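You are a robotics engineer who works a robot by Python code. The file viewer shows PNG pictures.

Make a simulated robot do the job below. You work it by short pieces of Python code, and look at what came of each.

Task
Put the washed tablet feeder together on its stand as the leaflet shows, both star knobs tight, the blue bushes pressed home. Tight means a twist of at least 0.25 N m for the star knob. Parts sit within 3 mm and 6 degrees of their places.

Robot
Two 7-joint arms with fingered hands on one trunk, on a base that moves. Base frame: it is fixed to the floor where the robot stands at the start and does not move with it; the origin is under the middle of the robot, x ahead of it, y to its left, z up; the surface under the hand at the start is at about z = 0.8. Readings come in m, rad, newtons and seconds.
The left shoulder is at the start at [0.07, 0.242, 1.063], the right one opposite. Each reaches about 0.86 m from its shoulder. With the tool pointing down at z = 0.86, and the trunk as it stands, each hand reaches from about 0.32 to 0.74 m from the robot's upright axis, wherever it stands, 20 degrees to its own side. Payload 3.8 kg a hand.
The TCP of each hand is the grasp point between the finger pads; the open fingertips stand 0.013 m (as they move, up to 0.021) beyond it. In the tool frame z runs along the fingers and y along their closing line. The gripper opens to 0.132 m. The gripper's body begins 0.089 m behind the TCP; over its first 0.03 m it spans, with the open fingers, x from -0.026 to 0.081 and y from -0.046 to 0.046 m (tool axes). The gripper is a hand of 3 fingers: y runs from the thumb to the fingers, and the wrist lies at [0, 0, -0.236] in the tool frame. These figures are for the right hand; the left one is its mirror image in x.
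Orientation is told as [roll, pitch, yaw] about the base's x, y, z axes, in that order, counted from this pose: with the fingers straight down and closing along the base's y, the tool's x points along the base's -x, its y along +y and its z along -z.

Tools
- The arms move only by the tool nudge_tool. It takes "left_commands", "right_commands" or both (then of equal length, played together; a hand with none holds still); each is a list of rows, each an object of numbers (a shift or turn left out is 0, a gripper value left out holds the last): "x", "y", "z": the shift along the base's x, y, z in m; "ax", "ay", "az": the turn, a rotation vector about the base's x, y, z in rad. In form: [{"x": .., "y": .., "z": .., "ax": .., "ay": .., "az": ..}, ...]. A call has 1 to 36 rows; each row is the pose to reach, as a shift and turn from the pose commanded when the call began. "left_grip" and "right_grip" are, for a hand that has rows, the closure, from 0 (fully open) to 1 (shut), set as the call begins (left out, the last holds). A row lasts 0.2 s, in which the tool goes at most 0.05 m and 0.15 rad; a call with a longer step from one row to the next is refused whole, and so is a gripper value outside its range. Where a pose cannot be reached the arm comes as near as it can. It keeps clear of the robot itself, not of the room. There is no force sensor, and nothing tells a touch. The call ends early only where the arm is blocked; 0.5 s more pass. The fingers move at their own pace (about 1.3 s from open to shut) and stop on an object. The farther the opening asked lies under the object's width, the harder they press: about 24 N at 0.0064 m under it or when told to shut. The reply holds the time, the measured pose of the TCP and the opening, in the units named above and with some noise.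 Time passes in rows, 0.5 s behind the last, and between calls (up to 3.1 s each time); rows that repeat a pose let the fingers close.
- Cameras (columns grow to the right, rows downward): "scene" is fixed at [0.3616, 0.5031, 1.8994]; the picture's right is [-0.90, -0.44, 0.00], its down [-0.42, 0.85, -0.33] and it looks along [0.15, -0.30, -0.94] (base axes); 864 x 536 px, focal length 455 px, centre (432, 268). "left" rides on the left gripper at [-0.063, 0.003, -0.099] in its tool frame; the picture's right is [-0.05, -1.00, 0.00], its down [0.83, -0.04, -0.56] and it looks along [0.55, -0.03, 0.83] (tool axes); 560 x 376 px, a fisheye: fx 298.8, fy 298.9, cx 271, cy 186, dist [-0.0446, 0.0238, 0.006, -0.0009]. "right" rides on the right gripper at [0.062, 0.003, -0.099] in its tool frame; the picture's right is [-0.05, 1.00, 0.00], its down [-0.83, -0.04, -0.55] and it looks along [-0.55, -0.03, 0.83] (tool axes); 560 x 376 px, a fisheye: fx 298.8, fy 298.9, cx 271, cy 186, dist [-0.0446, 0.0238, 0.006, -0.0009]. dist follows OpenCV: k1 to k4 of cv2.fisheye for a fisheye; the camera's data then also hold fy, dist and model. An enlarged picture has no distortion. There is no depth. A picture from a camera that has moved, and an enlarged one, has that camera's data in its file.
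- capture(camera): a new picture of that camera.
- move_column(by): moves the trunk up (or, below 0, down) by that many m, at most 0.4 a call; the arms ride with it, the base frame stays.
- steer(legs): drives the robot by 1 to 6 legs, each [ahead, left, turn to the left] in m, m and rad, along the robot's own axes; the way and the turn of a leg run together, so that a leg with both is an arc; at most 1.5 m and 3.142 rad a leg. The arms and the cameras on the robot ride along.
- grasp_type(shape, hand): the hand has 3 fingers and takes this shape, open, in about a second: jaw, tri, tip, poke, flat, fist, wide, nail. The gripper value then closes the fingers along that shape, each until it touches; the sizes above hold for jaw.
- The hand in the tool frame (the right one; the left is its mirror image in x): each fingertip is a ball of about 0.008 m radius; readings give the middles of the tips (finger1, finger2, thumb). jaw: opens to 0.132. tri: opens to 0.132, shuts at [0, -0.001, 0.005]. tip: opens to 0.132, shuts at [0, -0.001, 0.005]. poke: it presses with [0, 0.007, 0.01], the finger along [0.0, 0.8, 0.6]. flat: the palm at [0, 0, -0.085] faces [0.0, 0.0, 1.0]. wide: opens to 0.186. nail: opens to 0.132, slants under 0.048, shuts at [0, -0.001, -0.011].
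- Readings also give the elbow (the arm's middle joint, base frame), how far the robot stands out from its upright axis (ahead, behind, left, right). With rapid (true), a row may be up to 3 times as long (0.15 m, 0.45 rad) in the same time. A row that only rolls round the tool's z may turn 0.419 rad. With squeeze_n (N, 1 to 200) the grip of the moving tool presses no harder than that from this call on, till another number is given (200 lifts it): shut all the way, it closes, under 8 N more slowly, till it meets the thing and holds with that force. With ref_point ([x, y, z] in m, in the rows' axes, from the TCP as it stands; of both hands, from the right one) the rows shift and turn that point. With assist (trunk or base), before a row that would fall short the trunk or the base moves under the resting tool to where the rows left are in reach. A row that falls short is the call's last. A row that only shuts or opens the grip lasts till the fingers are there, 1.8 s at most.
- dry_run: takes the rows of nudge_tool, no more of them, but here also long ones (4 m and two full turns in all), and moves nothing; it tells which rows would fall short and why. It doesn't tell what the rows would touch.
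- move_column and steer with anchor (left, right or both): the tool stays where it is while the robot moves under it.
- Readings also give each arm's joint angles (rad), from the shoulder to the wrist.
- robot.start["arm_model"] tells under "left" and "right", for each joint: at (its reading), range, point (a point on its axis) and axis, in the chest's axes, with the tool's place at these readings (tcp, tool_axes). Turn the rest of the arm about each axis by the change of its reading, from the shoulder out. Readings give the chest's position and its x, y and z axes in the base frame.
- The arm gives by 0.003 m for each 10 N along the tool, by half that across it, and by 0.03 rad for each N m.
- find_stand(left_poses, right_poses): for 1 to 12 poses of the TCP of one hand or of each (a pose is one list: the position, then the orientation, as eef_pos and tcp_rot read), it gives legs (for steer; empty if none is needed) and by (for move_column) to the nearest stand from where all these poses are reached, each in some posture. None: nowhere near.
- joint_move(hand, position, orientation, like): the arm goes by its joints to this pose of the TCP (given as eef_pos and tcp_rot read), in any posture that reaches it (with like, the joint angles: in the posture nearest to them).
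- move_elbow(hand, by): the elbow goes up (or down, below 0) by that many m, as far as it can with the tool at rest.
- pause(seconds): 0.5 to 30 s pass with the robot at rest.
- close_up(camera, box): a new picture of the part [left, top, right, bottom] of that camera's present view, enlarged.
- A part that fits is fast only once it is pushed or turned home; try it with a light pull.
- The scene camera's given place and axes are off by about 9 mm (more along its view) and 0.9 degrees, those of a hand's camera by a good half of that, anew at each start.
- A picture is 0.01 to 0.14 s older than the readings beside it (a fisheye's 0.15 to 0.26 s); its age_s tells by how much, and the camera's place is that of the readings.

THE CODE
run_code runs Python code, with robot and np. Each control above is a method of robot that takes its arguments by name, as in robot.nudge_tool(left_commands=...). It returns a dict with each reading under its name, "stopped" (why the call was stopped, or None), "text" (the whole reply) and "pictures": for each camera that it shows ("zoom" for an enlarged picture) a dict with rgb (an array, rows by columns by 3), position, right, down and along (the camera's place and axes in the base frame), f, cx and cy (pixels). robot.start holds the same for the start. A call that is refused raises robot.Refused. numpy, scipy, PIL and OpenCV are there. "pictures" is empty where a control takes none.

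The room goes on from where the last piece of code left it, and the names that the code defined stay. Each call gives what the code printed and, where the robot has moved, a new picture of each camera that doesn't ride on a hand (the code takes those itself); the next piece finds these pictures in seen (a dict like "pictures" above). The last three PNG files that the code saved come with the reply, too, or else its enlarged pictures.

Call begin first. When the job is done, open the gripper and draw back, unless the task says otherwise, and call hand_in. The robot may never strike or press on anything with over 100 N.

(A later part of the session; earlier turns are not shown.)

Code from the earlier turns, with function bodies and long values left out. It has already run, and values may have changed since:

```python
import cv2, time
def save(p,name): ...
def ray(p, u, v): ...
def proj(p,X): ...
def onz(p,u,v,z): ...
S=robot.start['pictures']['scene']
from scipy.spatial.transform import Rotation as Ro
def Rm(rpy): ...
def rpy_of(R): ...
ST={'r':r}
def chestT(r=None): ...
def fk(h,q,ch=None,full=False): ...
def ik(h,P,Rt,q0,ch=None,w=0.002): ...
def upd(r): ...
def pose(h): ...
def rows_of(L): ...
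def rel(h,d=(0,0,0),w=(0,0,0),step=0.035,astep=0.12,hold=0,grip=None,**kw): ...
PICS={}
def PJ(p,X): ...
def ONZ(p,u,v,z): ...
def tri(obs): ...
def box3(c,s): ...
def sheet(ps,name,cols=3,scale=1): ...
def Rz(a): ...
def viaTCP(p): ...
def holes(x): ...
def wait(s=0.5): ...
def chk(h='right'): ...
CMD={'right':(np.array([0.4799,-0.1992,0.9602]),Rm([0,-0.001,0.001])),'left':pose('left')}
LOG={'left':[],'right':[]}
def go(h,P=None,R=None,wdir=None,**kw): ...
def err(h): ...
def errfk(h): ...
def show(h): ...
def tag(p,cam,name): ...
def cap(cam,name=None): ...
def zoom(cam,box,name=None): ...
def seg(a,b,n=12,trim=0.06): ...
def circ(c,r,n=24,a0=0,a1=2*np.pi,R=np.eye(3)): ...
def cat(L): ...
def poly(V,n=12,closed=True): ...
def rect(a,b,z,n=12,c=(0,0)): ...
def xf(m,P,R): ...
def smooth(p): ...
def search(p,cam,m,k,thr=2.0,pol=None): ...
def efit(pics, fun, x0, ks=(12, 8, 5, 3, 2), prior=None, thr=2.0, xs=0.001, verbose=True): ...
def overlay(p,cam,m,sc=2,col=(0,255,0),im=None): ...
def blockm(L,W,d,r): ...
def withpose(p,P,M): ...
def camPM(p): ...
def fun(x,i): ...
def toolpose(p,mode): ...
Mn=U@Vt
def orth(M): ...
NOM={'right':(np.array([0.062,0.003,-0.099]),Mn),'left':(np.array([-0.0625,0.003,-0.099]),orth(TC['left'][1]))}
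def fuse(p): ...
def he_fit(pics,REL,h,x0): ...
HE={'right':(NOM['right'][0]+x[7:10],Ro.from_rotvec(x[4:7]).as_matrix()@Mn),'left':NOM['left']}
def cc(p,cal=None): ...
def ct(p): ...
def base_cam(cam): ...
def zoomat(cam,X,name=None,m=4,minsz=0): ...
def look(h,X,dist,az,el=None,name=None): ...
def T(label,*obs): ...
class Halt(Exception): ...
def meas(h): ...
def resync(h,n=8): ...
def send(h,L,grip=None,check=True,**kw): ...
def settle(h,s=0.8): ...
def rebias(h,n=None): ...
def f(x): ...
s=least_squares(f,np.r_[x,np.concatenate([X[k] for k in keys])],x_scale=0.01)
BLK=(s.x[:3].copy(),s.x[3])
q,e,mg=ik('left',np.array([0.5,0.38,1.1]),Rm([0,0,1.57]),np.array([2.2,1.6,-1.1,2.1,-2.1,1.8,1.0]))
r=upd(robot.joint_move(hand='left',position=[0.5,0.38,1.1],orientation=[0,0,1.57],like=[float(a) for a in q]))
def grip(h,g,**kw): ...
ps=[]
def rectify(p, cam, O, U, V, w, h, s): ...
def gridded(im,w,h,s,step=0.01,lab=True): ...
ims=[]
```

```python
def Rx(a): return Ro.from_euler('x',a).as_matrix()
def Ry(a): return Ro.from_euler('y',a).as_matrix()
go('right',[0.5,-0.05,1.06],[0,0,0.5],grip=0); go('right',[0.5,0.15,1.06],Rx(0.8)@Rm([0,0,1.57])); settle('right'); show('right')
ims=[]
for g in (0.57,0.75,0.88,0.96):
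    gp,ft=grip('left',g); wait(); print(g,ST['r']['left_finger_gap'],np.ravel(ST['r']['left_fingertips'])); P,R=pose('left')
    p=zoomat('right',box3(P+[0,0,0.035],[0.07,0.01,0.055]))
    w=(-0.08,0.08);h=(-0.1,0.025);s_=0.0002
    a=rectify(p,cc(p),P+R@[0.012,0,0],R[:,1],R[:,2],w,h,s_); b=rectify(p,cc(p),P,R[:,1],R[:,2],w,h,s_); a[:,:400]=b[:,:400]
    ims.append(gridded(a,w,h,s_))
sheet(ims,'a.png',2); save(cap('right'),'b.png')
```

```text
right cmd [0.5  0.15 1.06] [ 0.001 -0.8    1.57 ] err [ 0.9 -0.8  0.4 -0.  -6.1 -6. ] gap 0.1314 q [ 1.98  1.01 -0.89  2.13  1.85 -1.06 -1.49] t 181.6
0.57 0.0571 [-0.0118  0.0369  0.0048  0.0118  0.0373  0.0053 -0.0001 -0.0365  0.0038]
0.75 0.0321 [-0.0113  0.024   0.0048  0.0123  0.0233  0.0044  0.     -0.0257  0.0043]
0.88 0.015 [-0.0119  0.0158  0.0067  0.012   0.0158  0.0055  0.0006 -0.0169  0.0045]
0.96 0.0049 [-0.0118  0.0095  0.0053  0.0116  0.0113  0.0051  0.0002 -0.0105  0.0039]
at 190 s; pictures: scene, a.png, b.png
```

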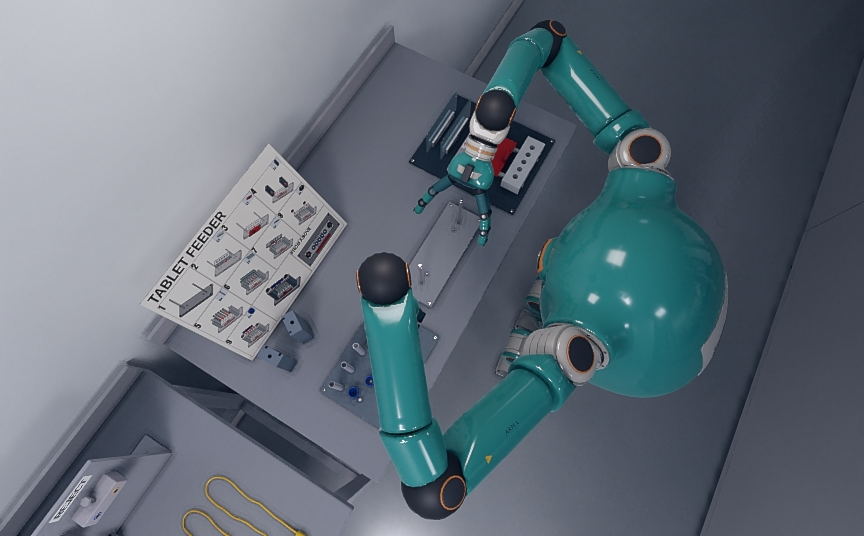

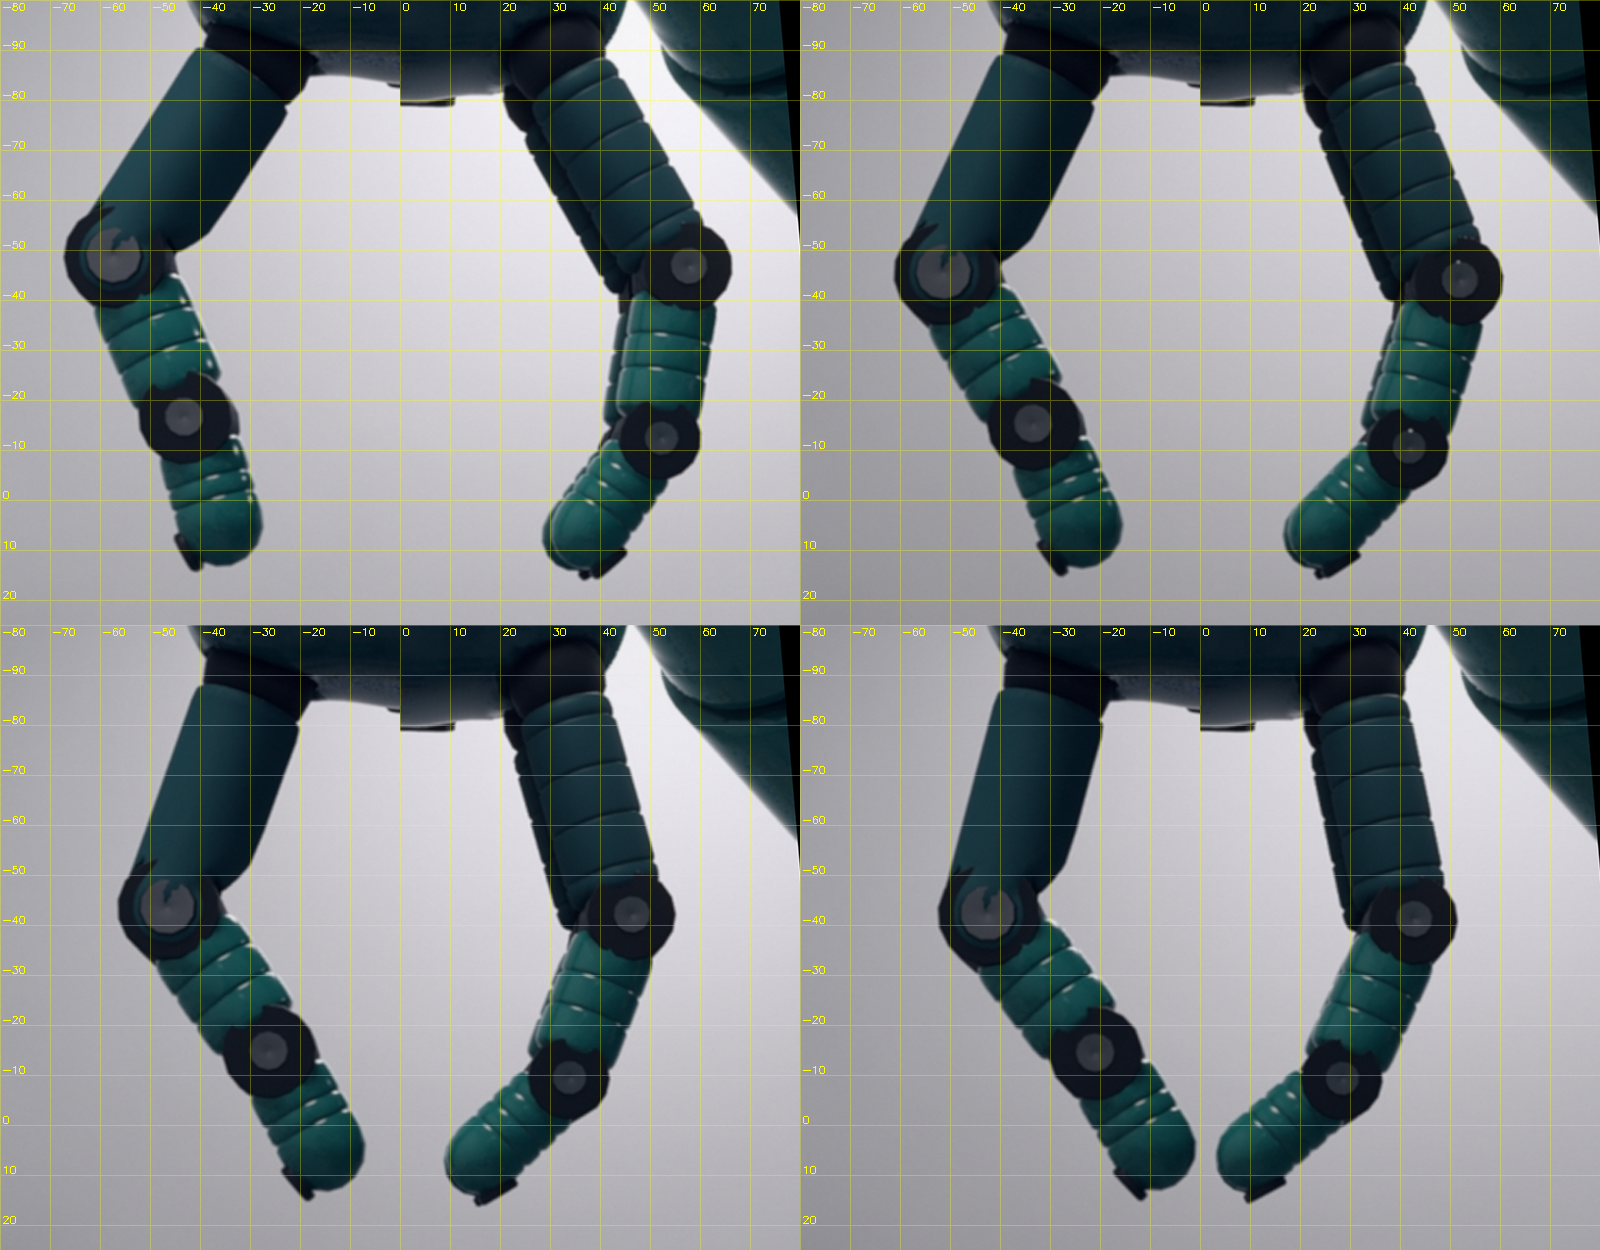

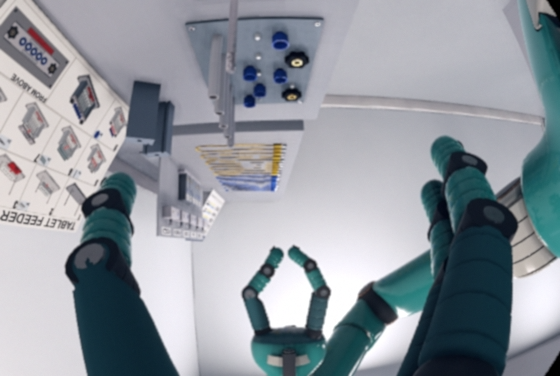

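```python
grip('left',0.0)
go('right',[0.5,0.0,1.06],Rm([0,0,1.515]),grip=0.565)
go('right',[BLK[0][0],BLK[0][1],0.97]); go('right',[BLK[0][0],BLK[0][1],0.875],[0,0,1.515]); settle('right'); show('right')
BM=blockm(0.1603,0.0523,0.026,0.0072)
def fitpose(pics,m,P,R,ks=(12,8,5,3,2),free=(0,1,2,3,4,5),camf=None,sig=None,pol=None,thr=2.0):
    camf=camf or cc; cams=[camf(p) for p in pics]; free=list(free)
    def ex(x):
        y=np.zeros(6); y[free]=x; return P+y[:3],Ro.from_rotvec(y[3:]).as_matrix()@R
    def fun(x,i):
        Pp,Rr=ex(x); mm=m(cams[i],Pp,Rr) if callable(m) else m
        return (cams[i],xf(mm,Pp,Rr))
    x=efit(pics,fun,np.zeros(len(free)),ks=ks,thr=thr,prior=None if sig is None else (lambda x:x/np.array(sig)[free]))
    ST['ov']=[overlay(p,*fun(x,i),sc=1.5) for i,p in enumerate(pics)]
    return ex(x)
p=zoomat('right',box3(BLK[0]+[0,0.03,0],[0.03,0.055,0]))
P,R=fitpose([p],BM,BLK[0],Rz(BLK[1]),sig=[.01,.01,.001,.005,.005,.05]); print(P,Ro.from_matrix(R).as_rotvec())
sheet(ST['ov']+[cap('right')],'a.png',2)
```

```text
right cmd [ 0.4398 -0.1939  0.875 ] [0.    0.    1.515] err [ 1.4  0.6  1.2  0.  -0.   4. ] gap 0.0573 q [ 0.93  1.46 -0.15  2.51  1.73 -1.82 -1.83] t 197.2
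efit used [94] of 136 med 0.36
[ 0.4393 -0.1931  0.845 ] [-0.001  -0.0015 -0.057 ]
at 197 s; pictures: scene, a.png
```

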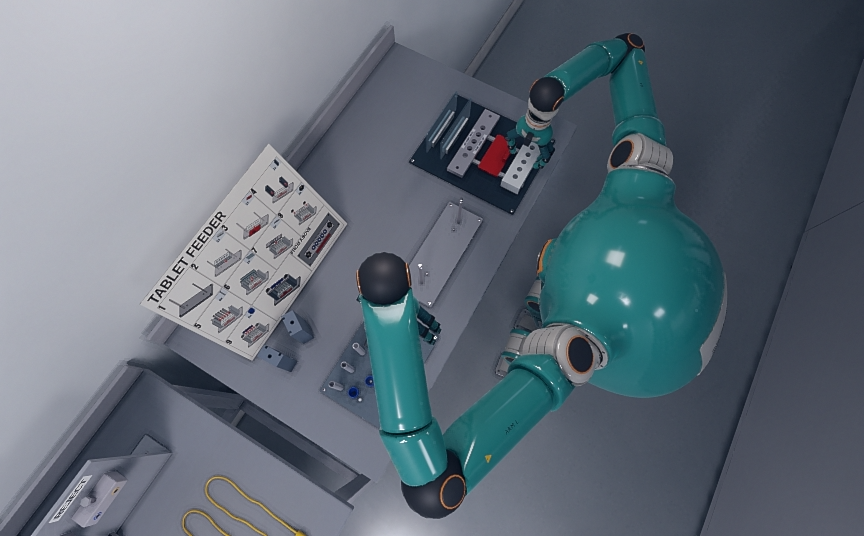

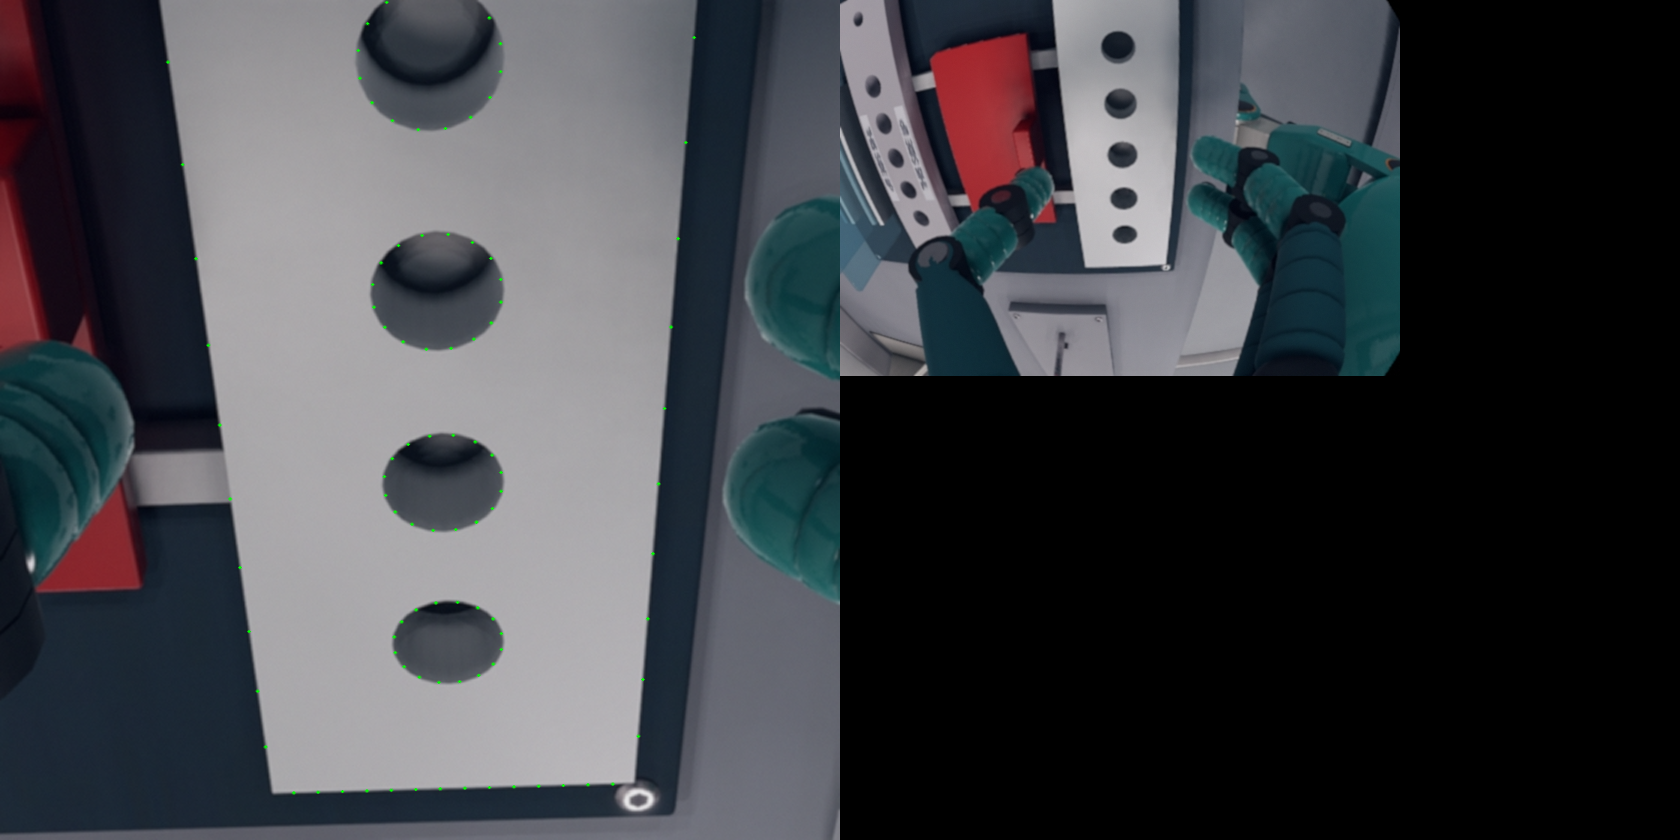

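```python
print(ST['r']['right_elbow'],ST['r']['chest position'])
go('right',[0.4392,-0.1935,0.8425],step=0.008); settle('right',0.5); show('right')
p0=cap('right')
print(grip('right',1.0)); wait(); show('right'); print(ST['r']['right_fingertips'])
p1=cap('right')
rel('right',[0,0,0.03],step=0.006); settle('right'); show('right')
p=zoomat('right',box3(BLK[0]+[0,0.03,0.03],[0.03,0.055,0]))
def intool(P,R,T): return T[1].T@(P-T[0]),T[1].T@R
def inworld(P,R,T): return T[0]+T[1]@P,T[1]@R
def pr(l,P,R): print(l,P,Ro.from_matrix(R).as_rotvec())
P,R=fitpose([p],BM,BLK[0]+[0,0,0.03],Rz(BLK[1]),ks=(20,12,8,5,3,2)); pr('blk',P,R)
HELD=intool(P,R,fuse(p)); pr('in tool',*HELD)
sheet([p0,p1,cap('right')],'a.png'); sheet(ST['ov'],'b.png',1)
```

```text
[0.3242, -0.4568, 1.0315] [0.1616, 0.0792, 1.0688]
Traceback (most recent call last):
  File "code12", line 20, in go
    return rel(h,P-p,w,**kw)
  File "code6", line 25, in rel
    r=send(h,L,grip if j==0 else None,**kw)
  File "code18", line 3, in send
    def send(h,L,grip=None,check=True,**kw): return _send(h,L,grip,check,**kw)
                                                    ~~~~~^^^^^^^^^^^^^^^^^^^^^
  File "code17", line 7, in send
    if 'short' in t.lower() and not ST.get('okdry',lambda t:False)(t): raise Halt('dry: '+t)
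                                                                       ^^^^^^^^^^^^^^^^^^^^^
Halt: dry: right hand would fall short: row 5 (row 5: joint 4, 6 at its end (1 is at the shoulder); short by 0.009 m and 0.017 rad; another posture of the arm reaches the last pose; with assist the robot looks for a place from which the rows are in reach)
right fingertips at the last pose, as now bent (base frame): [[0.403, -0.204, 0.837], [0.404, -0.18, 0.837], [0.477, -0.196, 0.838]]
at 197 s; pictures: scene
```

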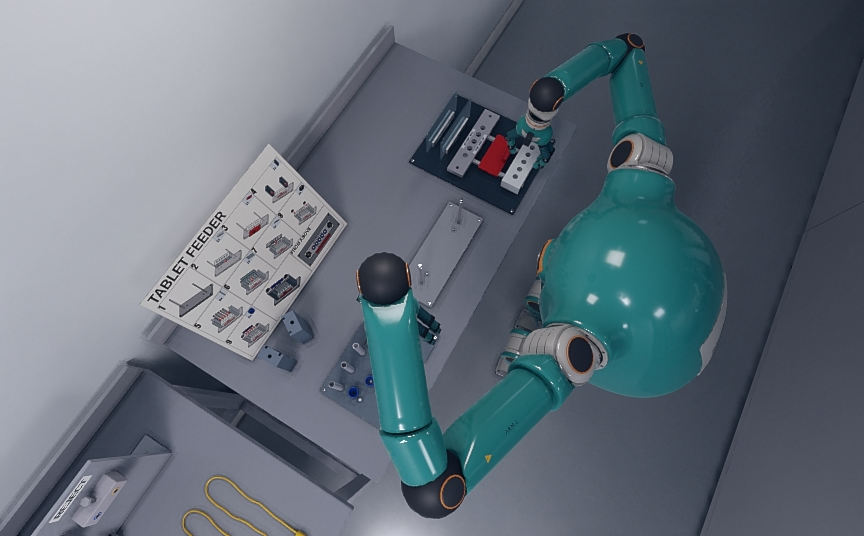

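```python
def intool(P,R,T): return T[1].T@(P-T[0]),T[1].T@R
def inworld(P,R,T): return T[0]+T[1]@P,T[1]@R
def pr(l,P,R): print(l,P,Ro.from_matrix(R).as_rotvec())
r=upd(robot.move_elbow(hand='right',by=0.1)); print(r['text'].split('\n')[-1],r['right_elbow']); settle('right'); show('right')
print(robot.dry_run(right_commands=[dict(z=-0.033)])['text'])
```

```text
chest axes: [[0.8886, 0.0, -0.4587], [0.0, 1.0, 0.0], [0.4587, 0.0, 0.8886]] [0.3242, -0.4568, 1.0315]
right cmd [ 0.4398 -0.1939  0.875 ] [0.    0.    1.515] err [ 1.4  0.6  1.3  0.  -0.   4. ] gap 0.0573 q [ 0.93  1.46 -0.14  2.51  1.73 -1.82 -1.83] t 198.5
every row is in reach
right fingertips at the last pose, as now bent (base frame): [[0.403, -0.205, 0.837], [0.405, -0.181, 0.837], [0.478, -0.197, 0.838]]
at 199 s; pictures: scene
```

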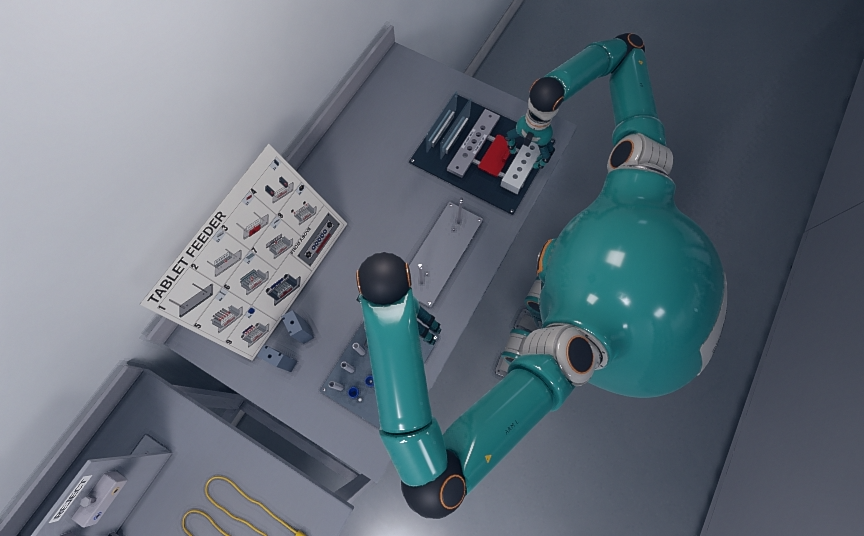

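```python
def drive(legs):
    a={h:pose(h) for h in CMD}
    r=upd(robot.steer(legs=legs)); wait(1.0); print(ST['r']['robot x, y, heading'],ST['r']['chest position'])
    for h in CMD:
        CMD[h]=(pose(h)[0],CMD[h][1]); print(h,err(h)); LOG[h]=[]
        resync2(h)
def resync2(h,n=8):
    E=[]
    for i in range(n):
        sg=(1 if i%2==0 else -1); send(h,[(np.array([0,0,0.0012*sg]),np.array([0,0,0.012*sg]))],check=False); wait(0.5); E.append(np.r_[err(h),errfk(h)])
    E=np.array(E); m=E.mean(0); e=(0.6*m[:6]+0.4*m[6:])/1000; print('resync',h,m.round(2),E.std(0).round(1))
    CMD[h]=(CMD[h][0]+e[:3],Ro.from_rotvec(e[3:]).as_matrix()@CMD[h][1])
go('right',[0.4398,-0.1939,0.95])
drive([[-0.05,0,0]])
go('right',[0.4398,-0.1939,0.95]);go('right',[0.4398,-0.1939,0.875],[0,0,1.515]); settle('right'); show('right'); print(ST['r']['right_elbow'])
p=zoomat('right',box3(BLK[0]+[0,0.03,0],[0.03,0.055,0]))
P,R=fitpose([p],BM,BLK[0],Rz(BLK[1]),sig=[.01,.01,.001,.005,.005,.05]); pr('blk',P,R)
```

```text
[0.0682, 0.0811, -0.002] [0.1119, 0.079, 1.069]
right [ 0.  0.  0.  0. -0.  4.]
resync right [-0.29  0.57 -0.2   0.2  -1.13  2.12 -0.44  0.09  0.56 -0.74 -2.02  2.53] [0.4 0.7 0.5 0.8 0.8 1.9 0.3 0.2 0.2 0.7 1.  2. ]
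left [ 0.      0.      0.     -3.     -0.0006  2.    ]
resync left [ 0.64  0.04 -0.31 -3.62 -0.14 -0.62  0.43 -0.25  0.64 -2.9  -0.73 -2.3 ] [0.4 0.5 0.5 1.  0.8 2.2 0.1 0.2 0.2 0.3 0.8 2.3]
right cmd [ 0.4398 -0.1939  0.875 ] [0.    0.    1.515] err [ 0.6 -0.9  0.5  0.9 -2.1  4. ] gap 0.0573 q [ 1.22  1.54 -0.53  2.35  1.7  -1.68 -1.94] t 220.2
[0.2871, -0.4503, 1.0759]
efit used [92] of 136 med 0.35
blk [ 0.4394 -0.1934  0.8449] [-0.0004 -0.001  -0.0561]
at 220 s; pictures: scene, 352_zoom.png
```

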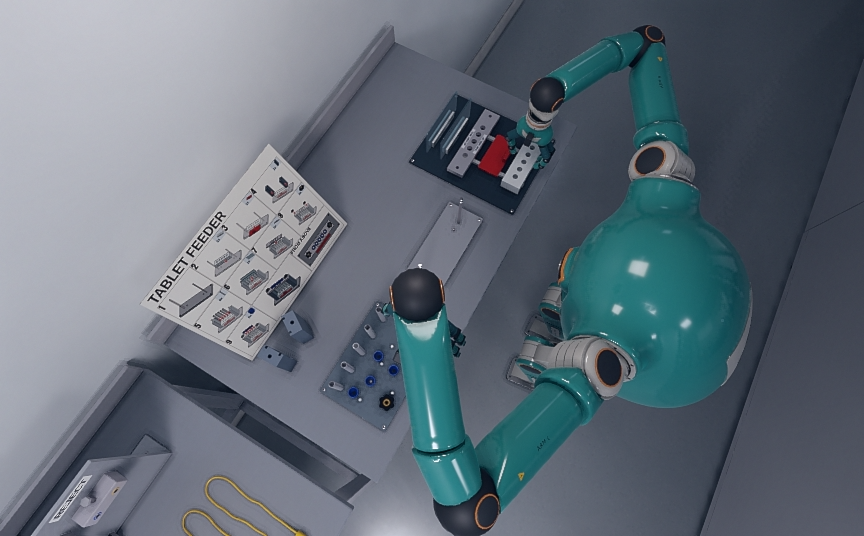

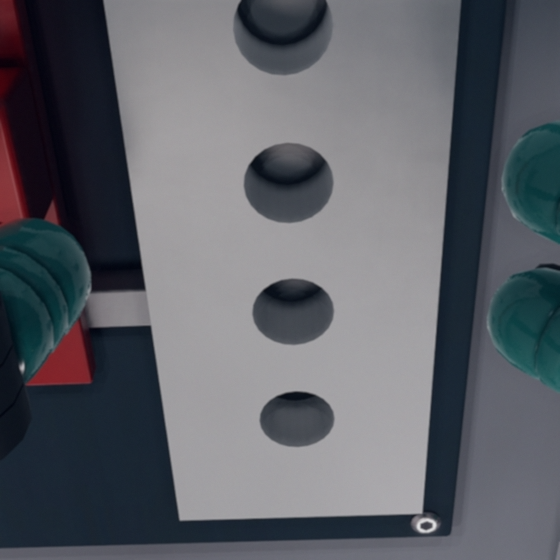

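```python
go('right',[0.4392,-0.1935,0.8425],step=0.008); settle('right',0.5); show('right')
p0=cap('right')
print(grip('right',1.0)); wait(); show('right'); print(ST['r']['right_fingertips'])
p1=cap('right')
rel('right',[0,0,0.03],step=0.006); settle('right'); show('right')
p=zoomat('right',box3(BLK[0]+[0,0.03,0.03],[0.03,0.055,0]))
P,R=fitpose([p],BM,BLK[0]+[0,0,0.03],Rz(BLK[1]),ks=(20,12,8,5,3,2)); pr('blk',P,R)
HELD=intool(P,R,fuse(p)); pr('in tool',*HELD)
sheet([p0,p1,cap('right')],'a.png'); sheet(ST['ov'],'b.png',1)
```

```text
right cmd [ 0.4392 -0.1935  0.8425] [0.    0.    1.515] err [ 0.2 -0.3 -0.3  0.9 -2.1  4. ] gap 0.0571 q [ 1.14  1.52 -0.56  2.37  1.6  -1.63 -1.94] t 221.9
(0.0472, array([[ 0.0122,  0.0318,  0.0055],
       [-0.0119,  0.0306,  0.005 ],
       [ 0.0001, -0.0318,  0.0043]]))
right cmd [ 0.4392 -0.1935  0.8425] [0.    0.    1.515] err [ 0.3 -0.5 -0.5  1.  -0.1  4. ] gap 0.0469 q [ 1.14  1.52 -0.57  2.36  1.6  -1.63 -1.94] t 223.5
[[0.0122, 0.0318, 0.0055], [-0.0119, 0.0306, 0.005], [0.0001, -0.0318, 0.0043]]
right cmd [ 0.4392 -0.1935  0.8725] [0.    0.    1.515] err [ 0.6  0.7  0.1  0.9 -2.1  4. ] gap 0.0467 q [ 1.21  1.53 -0.52  2.36  1.69 -1.68 -1.94] t 225.6
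efit used [94] of 136 med 0.38
blk [ 0.4387 -0.1923  0.8749] [-0.0025 -0.0175 -0.055 ]
in tool [-0.0008  0.0002 -0.0022] [-2.2187  2.2114  0.0196]
at 226 s; pictures: scene, a.png, b.png
```

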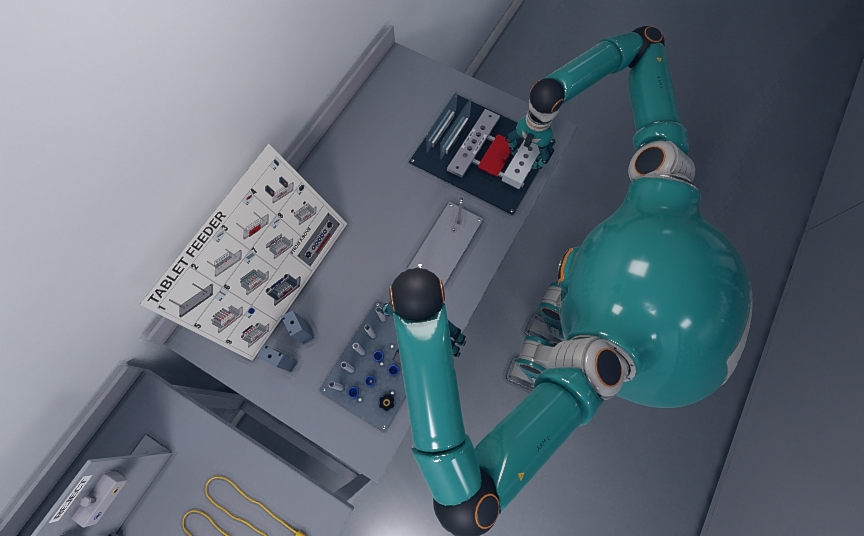

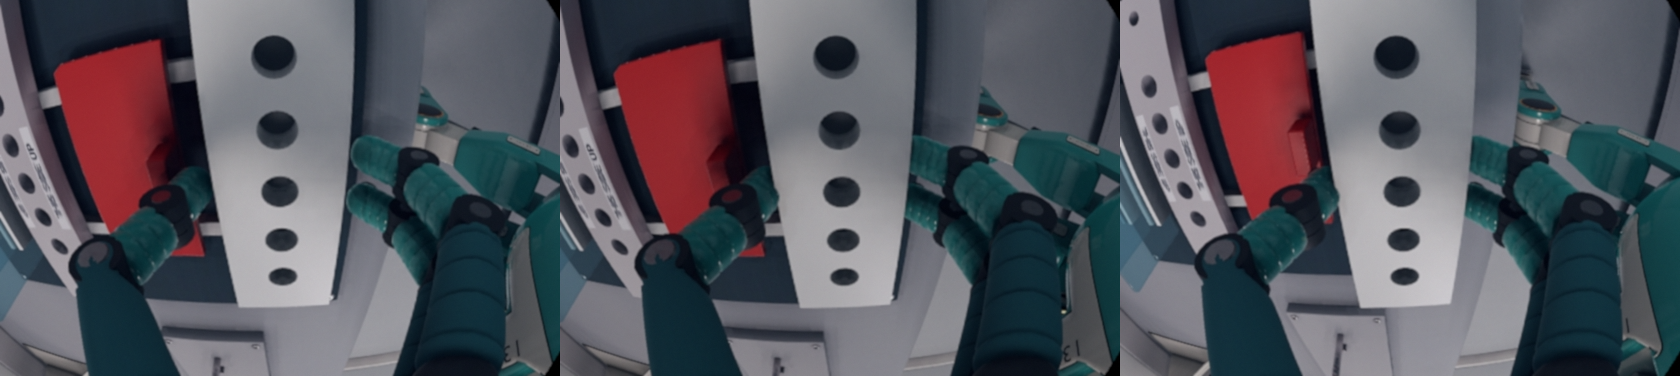

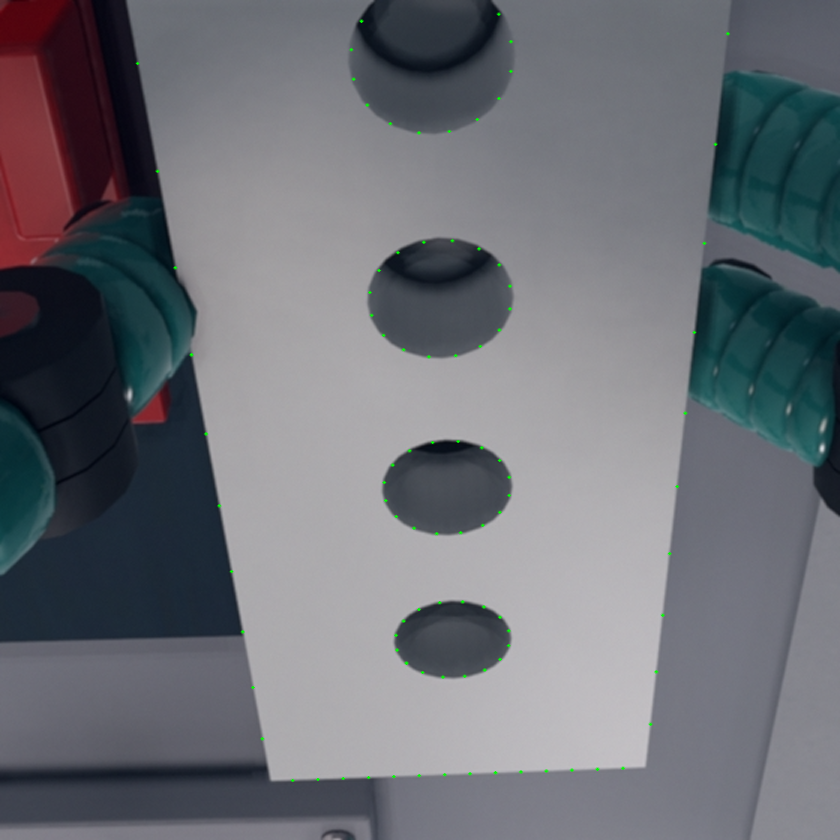

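```python
BM=blockm(0.160,0.052,0.026,0.0073)
def cylsil(cam_o,a,b,r,n=10):
    a=np.array(a,float);b=np.array(b,float); ax=(b-a)/np.linalg.norm(b-a); v=cam_o-a; v=v-ax*(v@ax); D=np.linalg.norm(v); v/=D; s=np.cross(ax,v)
    c=r/D; sn=np.sqrt(max(1e-9,1-c*c))
    return cat([seg(a+r*(c*v+g*sn*s),b+r*(c*v+g*sn*s),n) for g in(1,-1)])
def standm(cam,P,R,a=0.052,b=0.14,rod=0.0975,rr=0.004,zlo=0.005):
    o=R.T@(cam['position']-P)
    return cat([rect(a,b,0,24)]+[cylsil(o,[0,g*rod,zlo],[0,g*rod,0.135],rr,14) for g in(1,-1)])
SP=[PICS[k] for k in PICS if k[:2] in('sp','sr','sl') and k not in('sl4',)]
vid=[int(k[2]) for k in PICS if k[:2] in('sp','sr','sl') and k not in('sl4',)]
cams=[cc(p) for p in SP]
def pert(c,d):
    P,M=camPM(c); return withpose(c,P+d[:3],Ro.from_rotvec(d[3:]).as_matrix()@M)
def fun(x,i):
    c=pert(cams[i],x[8+6*vid[i]:14+6*vid[i]]); return c,xf(standm(c,x[:3],Rz(x[3]),*x[4:8]),x[:3],Rz(x[3]))
xs=efit(SP,fun,np.r_[0.531,0.1317,0.812,-0.0565,0.052,0.14,0.0975,0.004,np.zeros(36)],ks=(6,4,3,2),prior=lambda x:x[8:]/np.tile([3e-4]*3+[1.3e-3]*3,6),thr=1.2)
print(xs[:8]); print((xs[8:].reshape(6,6)*1000).round(1))
sheet([overlay(SP[i],*fun(xs,i),1) for i in range(12)],'a.png',4,0.8)
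```

```text
efit used [136, 47, 57, 137, 46, 67, 129, 51, 127, 35, 80, 55, 106, 15, 69] of 152 med 0.19
[ 0.5311  0.1313  0.812  -0.0561  0.052   0.1403  0.0972  0.0037]
[[ 0.1  0.1 -0.2  1.1 -1.6 -0.1]
 [ 0.1 -0.   0.2 -1.2 -1.4  0.5]
 [-0.  -0.1 -0.2 -0.1 -0.4 -0.7]
 [-0.1 -0.   0.1  1.1  1.2 -0.2]
 [-0.6 -0.   0.5 -0.5 -2.7 -0. ]
 [ 1.2  0.1 -0.   0.   1.8  0.3]]
at 226 s; pictures: a.png
```

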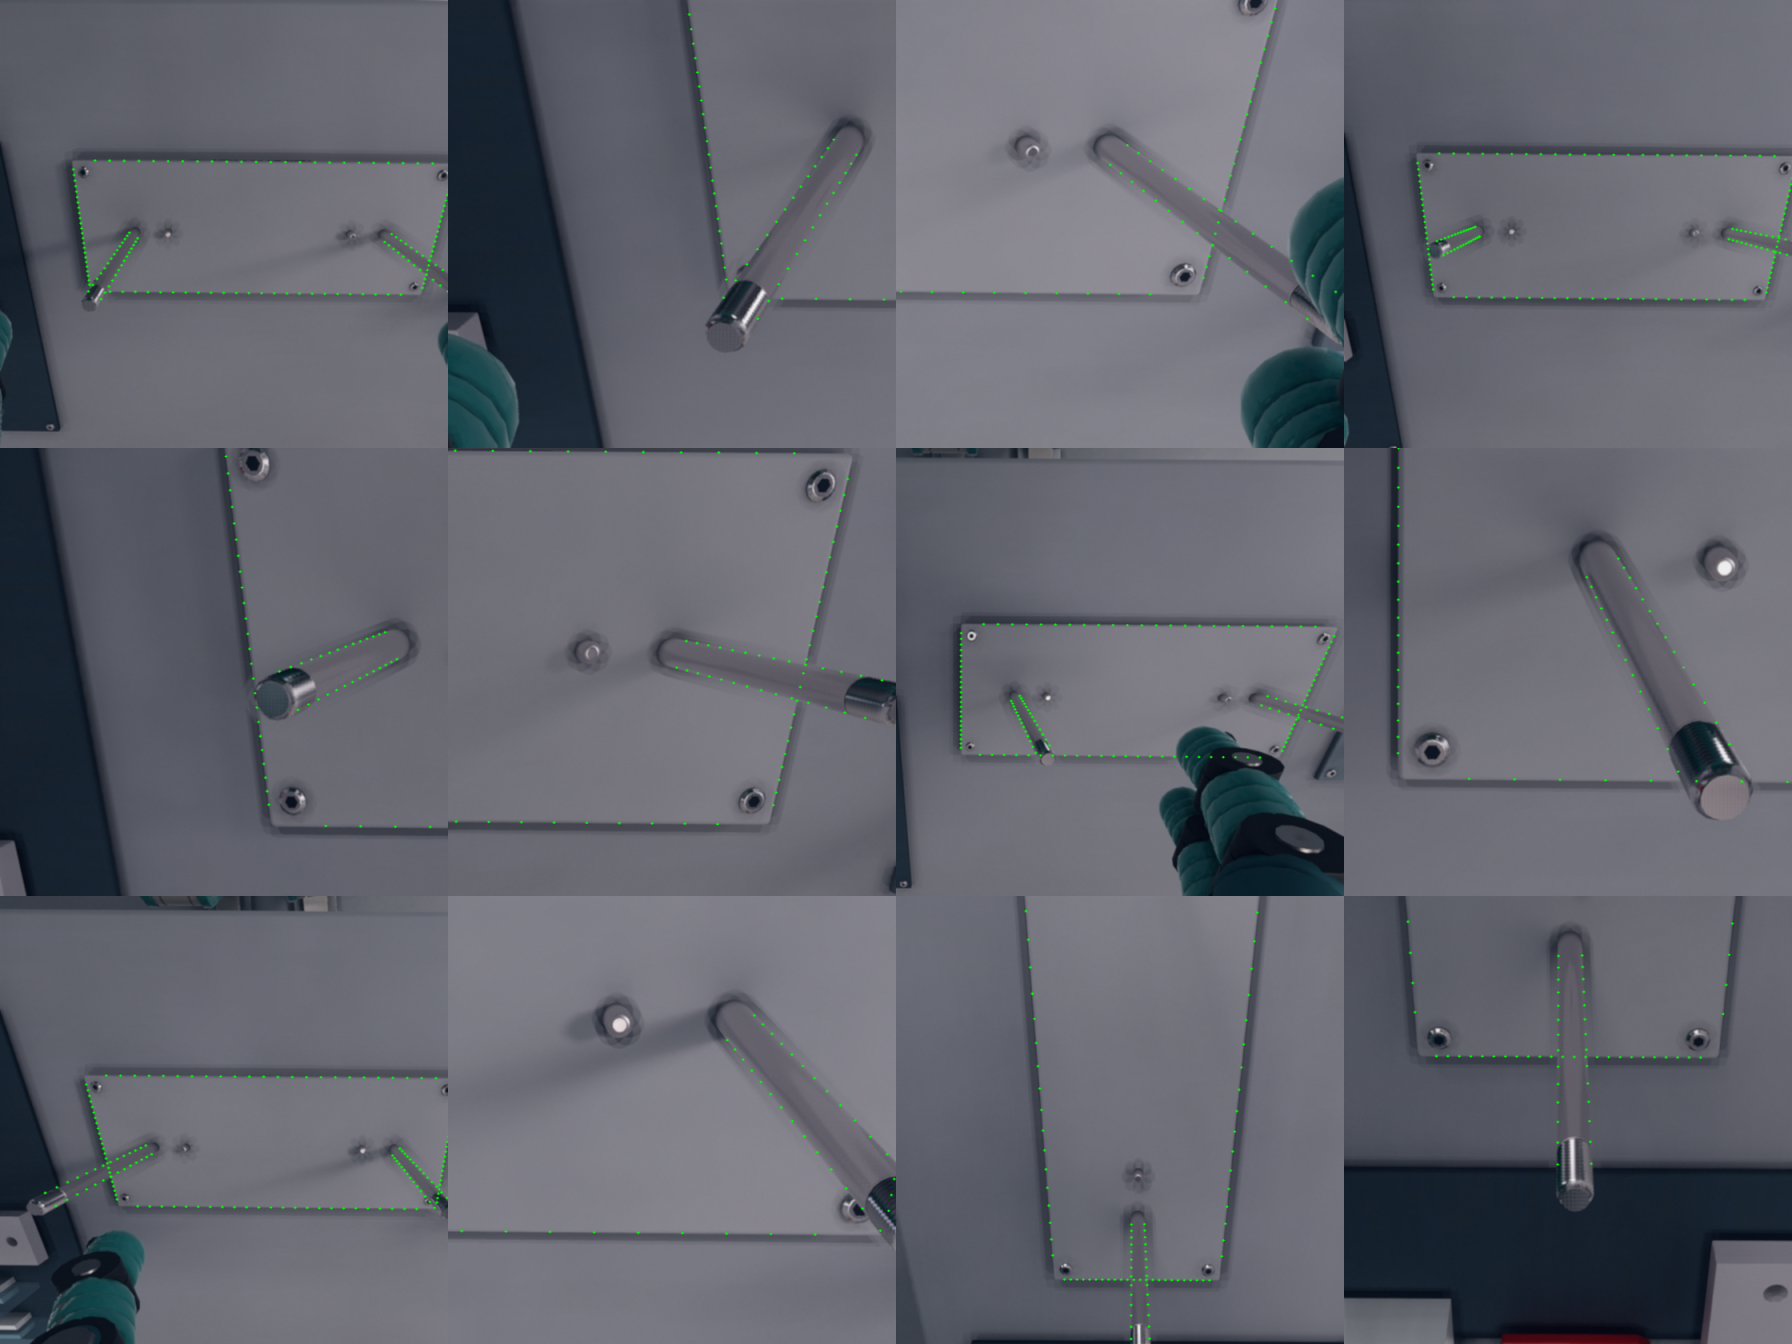

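```python
SO=np.array([0.5311,0.1313,0.812]); SY=-0.0561; SR=Rz(SY)
def W(u,v,w): return SO+SR@np.array([u,v,w])
def inS(P): return SR.T@(np.array(P)-SO)
def prS(l,P,R): print(l,'(mm in stand)',(inS(P)*1000).round(2),'rot mrad',(Ro.from_matrix(SR.T@R).as_rotvec()*1000).round(1))
def tool_for(held,P,R):
    Rt=R@held[1].T; return np.array(P)-Rt@held[0],Rt
go('right',[0.45,-0.19,1.03],step=0.02); go('right',*tool_for(HELD,W(0,0,0.215),SR),step=0.02); 
go('right',*tool_for(HELD,W(0,0,0.15),SR),step=0.015); settle('right'); show('right')
save(zoom('scene',[380,170,520,320]),'b.png')
p=cap('right'); save(p,'a.png')
```

```text
right cmd [0.5312 0.1305 0.9598] [ 0.015 -0.003  1.518] err [ 0.2 -0.4 -0.3  1.3 -3.2  1. ] gap 0.0461 q [ 2.25  0.61 -1.27  1.55  1.83 -1.67 -1.63] t 233.7
at 234 s; pictures: scene, b.png, a.png
```

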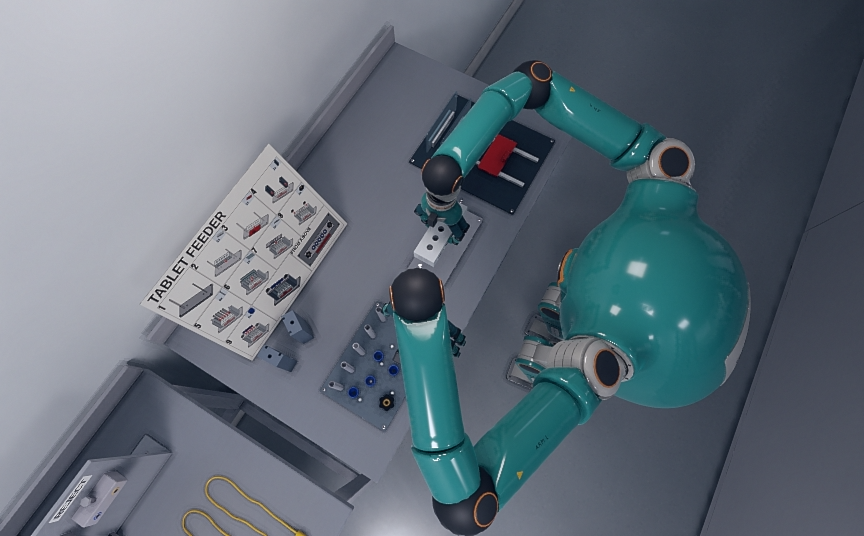

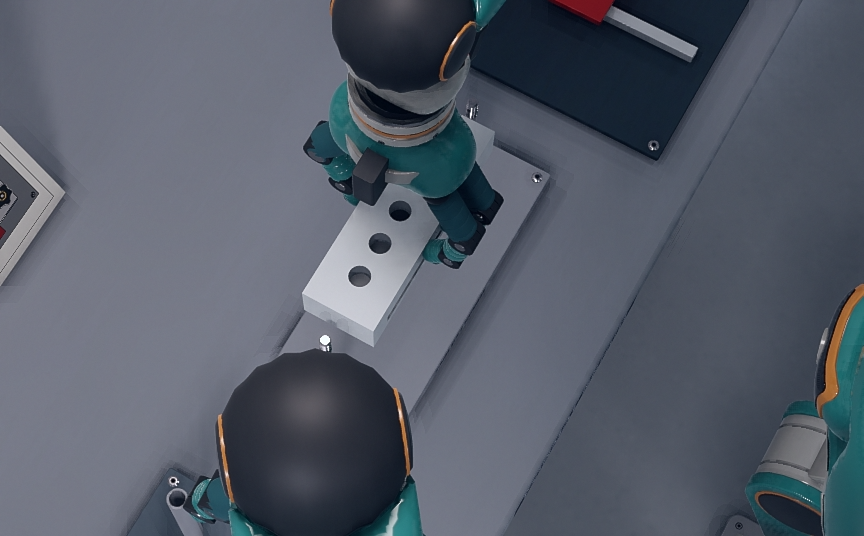

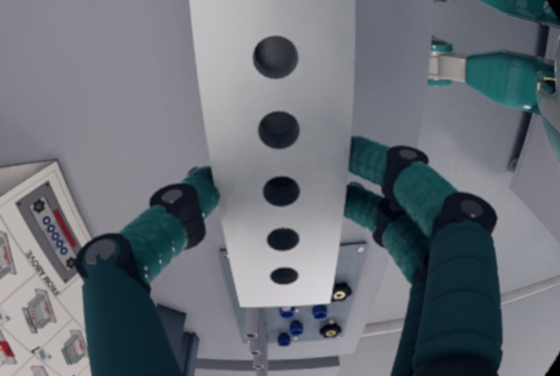

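```python
Sx=dict(S,hand='scene')
for z in (1.11,1.125,1.14): print(z,ONZ(Sx,585.3,93.8,z)-[0.4498,-0.2022,1.0199])
print(PJ(Sx,[[0.4498,-0.2022+0.074,1.0199-0.005],[0.4498+0.012,-0.2022+0.074,1.0199-0.005],[0.4498-0.012,-0.2022+0.074,1.0199-0.005]]),(373.7+572/3.97,85+222/3.97),(373.7+610/3.97,85+237/3.97))
def fitheld(h,m,held,pts,**kw):
    T_=pose(h); p=zoomat(h,pts@inworld(*held,T_)[1].T+inworld(*held,T_)[0])
    P,R=fitpose([p],m,*held,camf=ct,**kw); return (P,R),p
H2,p=fitheld('right',BM,HELD,box3([0,0.02,0],[0.03,0.065,0])); prS('blk',*inworld(*H2,fuse(p))); print(H2[0]-HELD[0],Ro.from_matrix(H2[1]@HELD[1].T).as_rotvec())
HELD=H2; sheet(ST['ov'],'a.png',1)
```

```text
1.11 [-0.0833 -0.0417  0.0901]
1.125 [-0.0834 -0.0275  0.1051]
1.14 [-0.0835 -0.0133  0.1201]
[[520.0367 146.724 ]
 [515.1699 144.7342]
 [524.9201 148.7207]] (517.7806045340051, 140.91939546599497) (527.3523929471032, 144.6977329974811)
efit used [102] of 136 med 0.14
blk (mm in stand) [ -0.15  -0.68 149.84] rot mrad [-0.4  4.4  1.3]
[ 0.0003 -0.0002 -0.0001] [-0.0069  0.0023 -0.0007]
at 234 s; pictures: a.png
```

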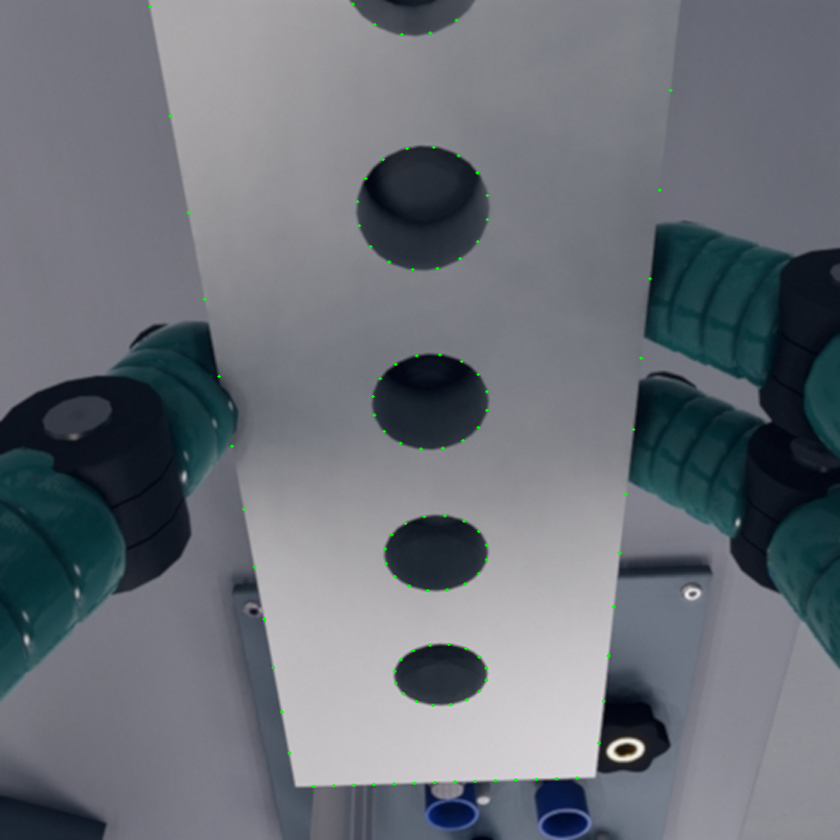

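```python
go('right',*tool_for(HELD,W(0,0,0.044),SR),step=0.012); settle('right'); show('right')
H2,p=fitheld('right',BM,HELD,box3([0,0.02,0],[0.03,0.065,0])); HELD=H2; prS('blk',*inworld(*H2,fuse(p))); ov=ST['ov']
p1=cap('right'); p2=zoomat('right',np.array([W(-0.055,0.03,0),W(0.055,0.03,0),W(0,0.1,0.07),W(0,0.145,0)]))
def standvis(cam,P,R):
    o=R.T@(cam['position']-P)
    return cat([seg([-.052,-.06,0],[-.052,.14,0],30),seg([.052,-.06,0],[.052,.14,0],30),seg([-.052,.14,0],[.052,.14,0],16),cylsil(o,[0,0.097,0.03],[0,0.097,0.12],0.0038,14)])
Ps,Rs=fitpose([p1,p2],standvis,SO,SR,ks=(6,4,3,2),sig=[.001,.001,.0005,.002,.002,.003],thr=1.2); prS('stand',Ps,Rs)
sheet(ov+ST['ov'],'a.png',2)
```

```text
right cmd [0.531  0.1308 0.8537] [ 0.008 -0.005  1.517] err [-1.9  1.4  1.3  1.1 -1.4  0.8] gap 0.0461 q [ 2.09  0.58 -1.38  1.63  1.67 -1.5  -1.59] t 236.6
efit used [104] of 136 med 0.08
blk (mm in stand) [-0.96  0.54 44.42] rot mrad [ 2.5 -1.2  1.6]
efit used [82, 45] of 104 med 0.27
stand (mm in stand) [-0.69  3.69  0.8 ] rot mrad [-2.4 -1.2  0.5]
at 237 s; pictures: scene, a.png
```

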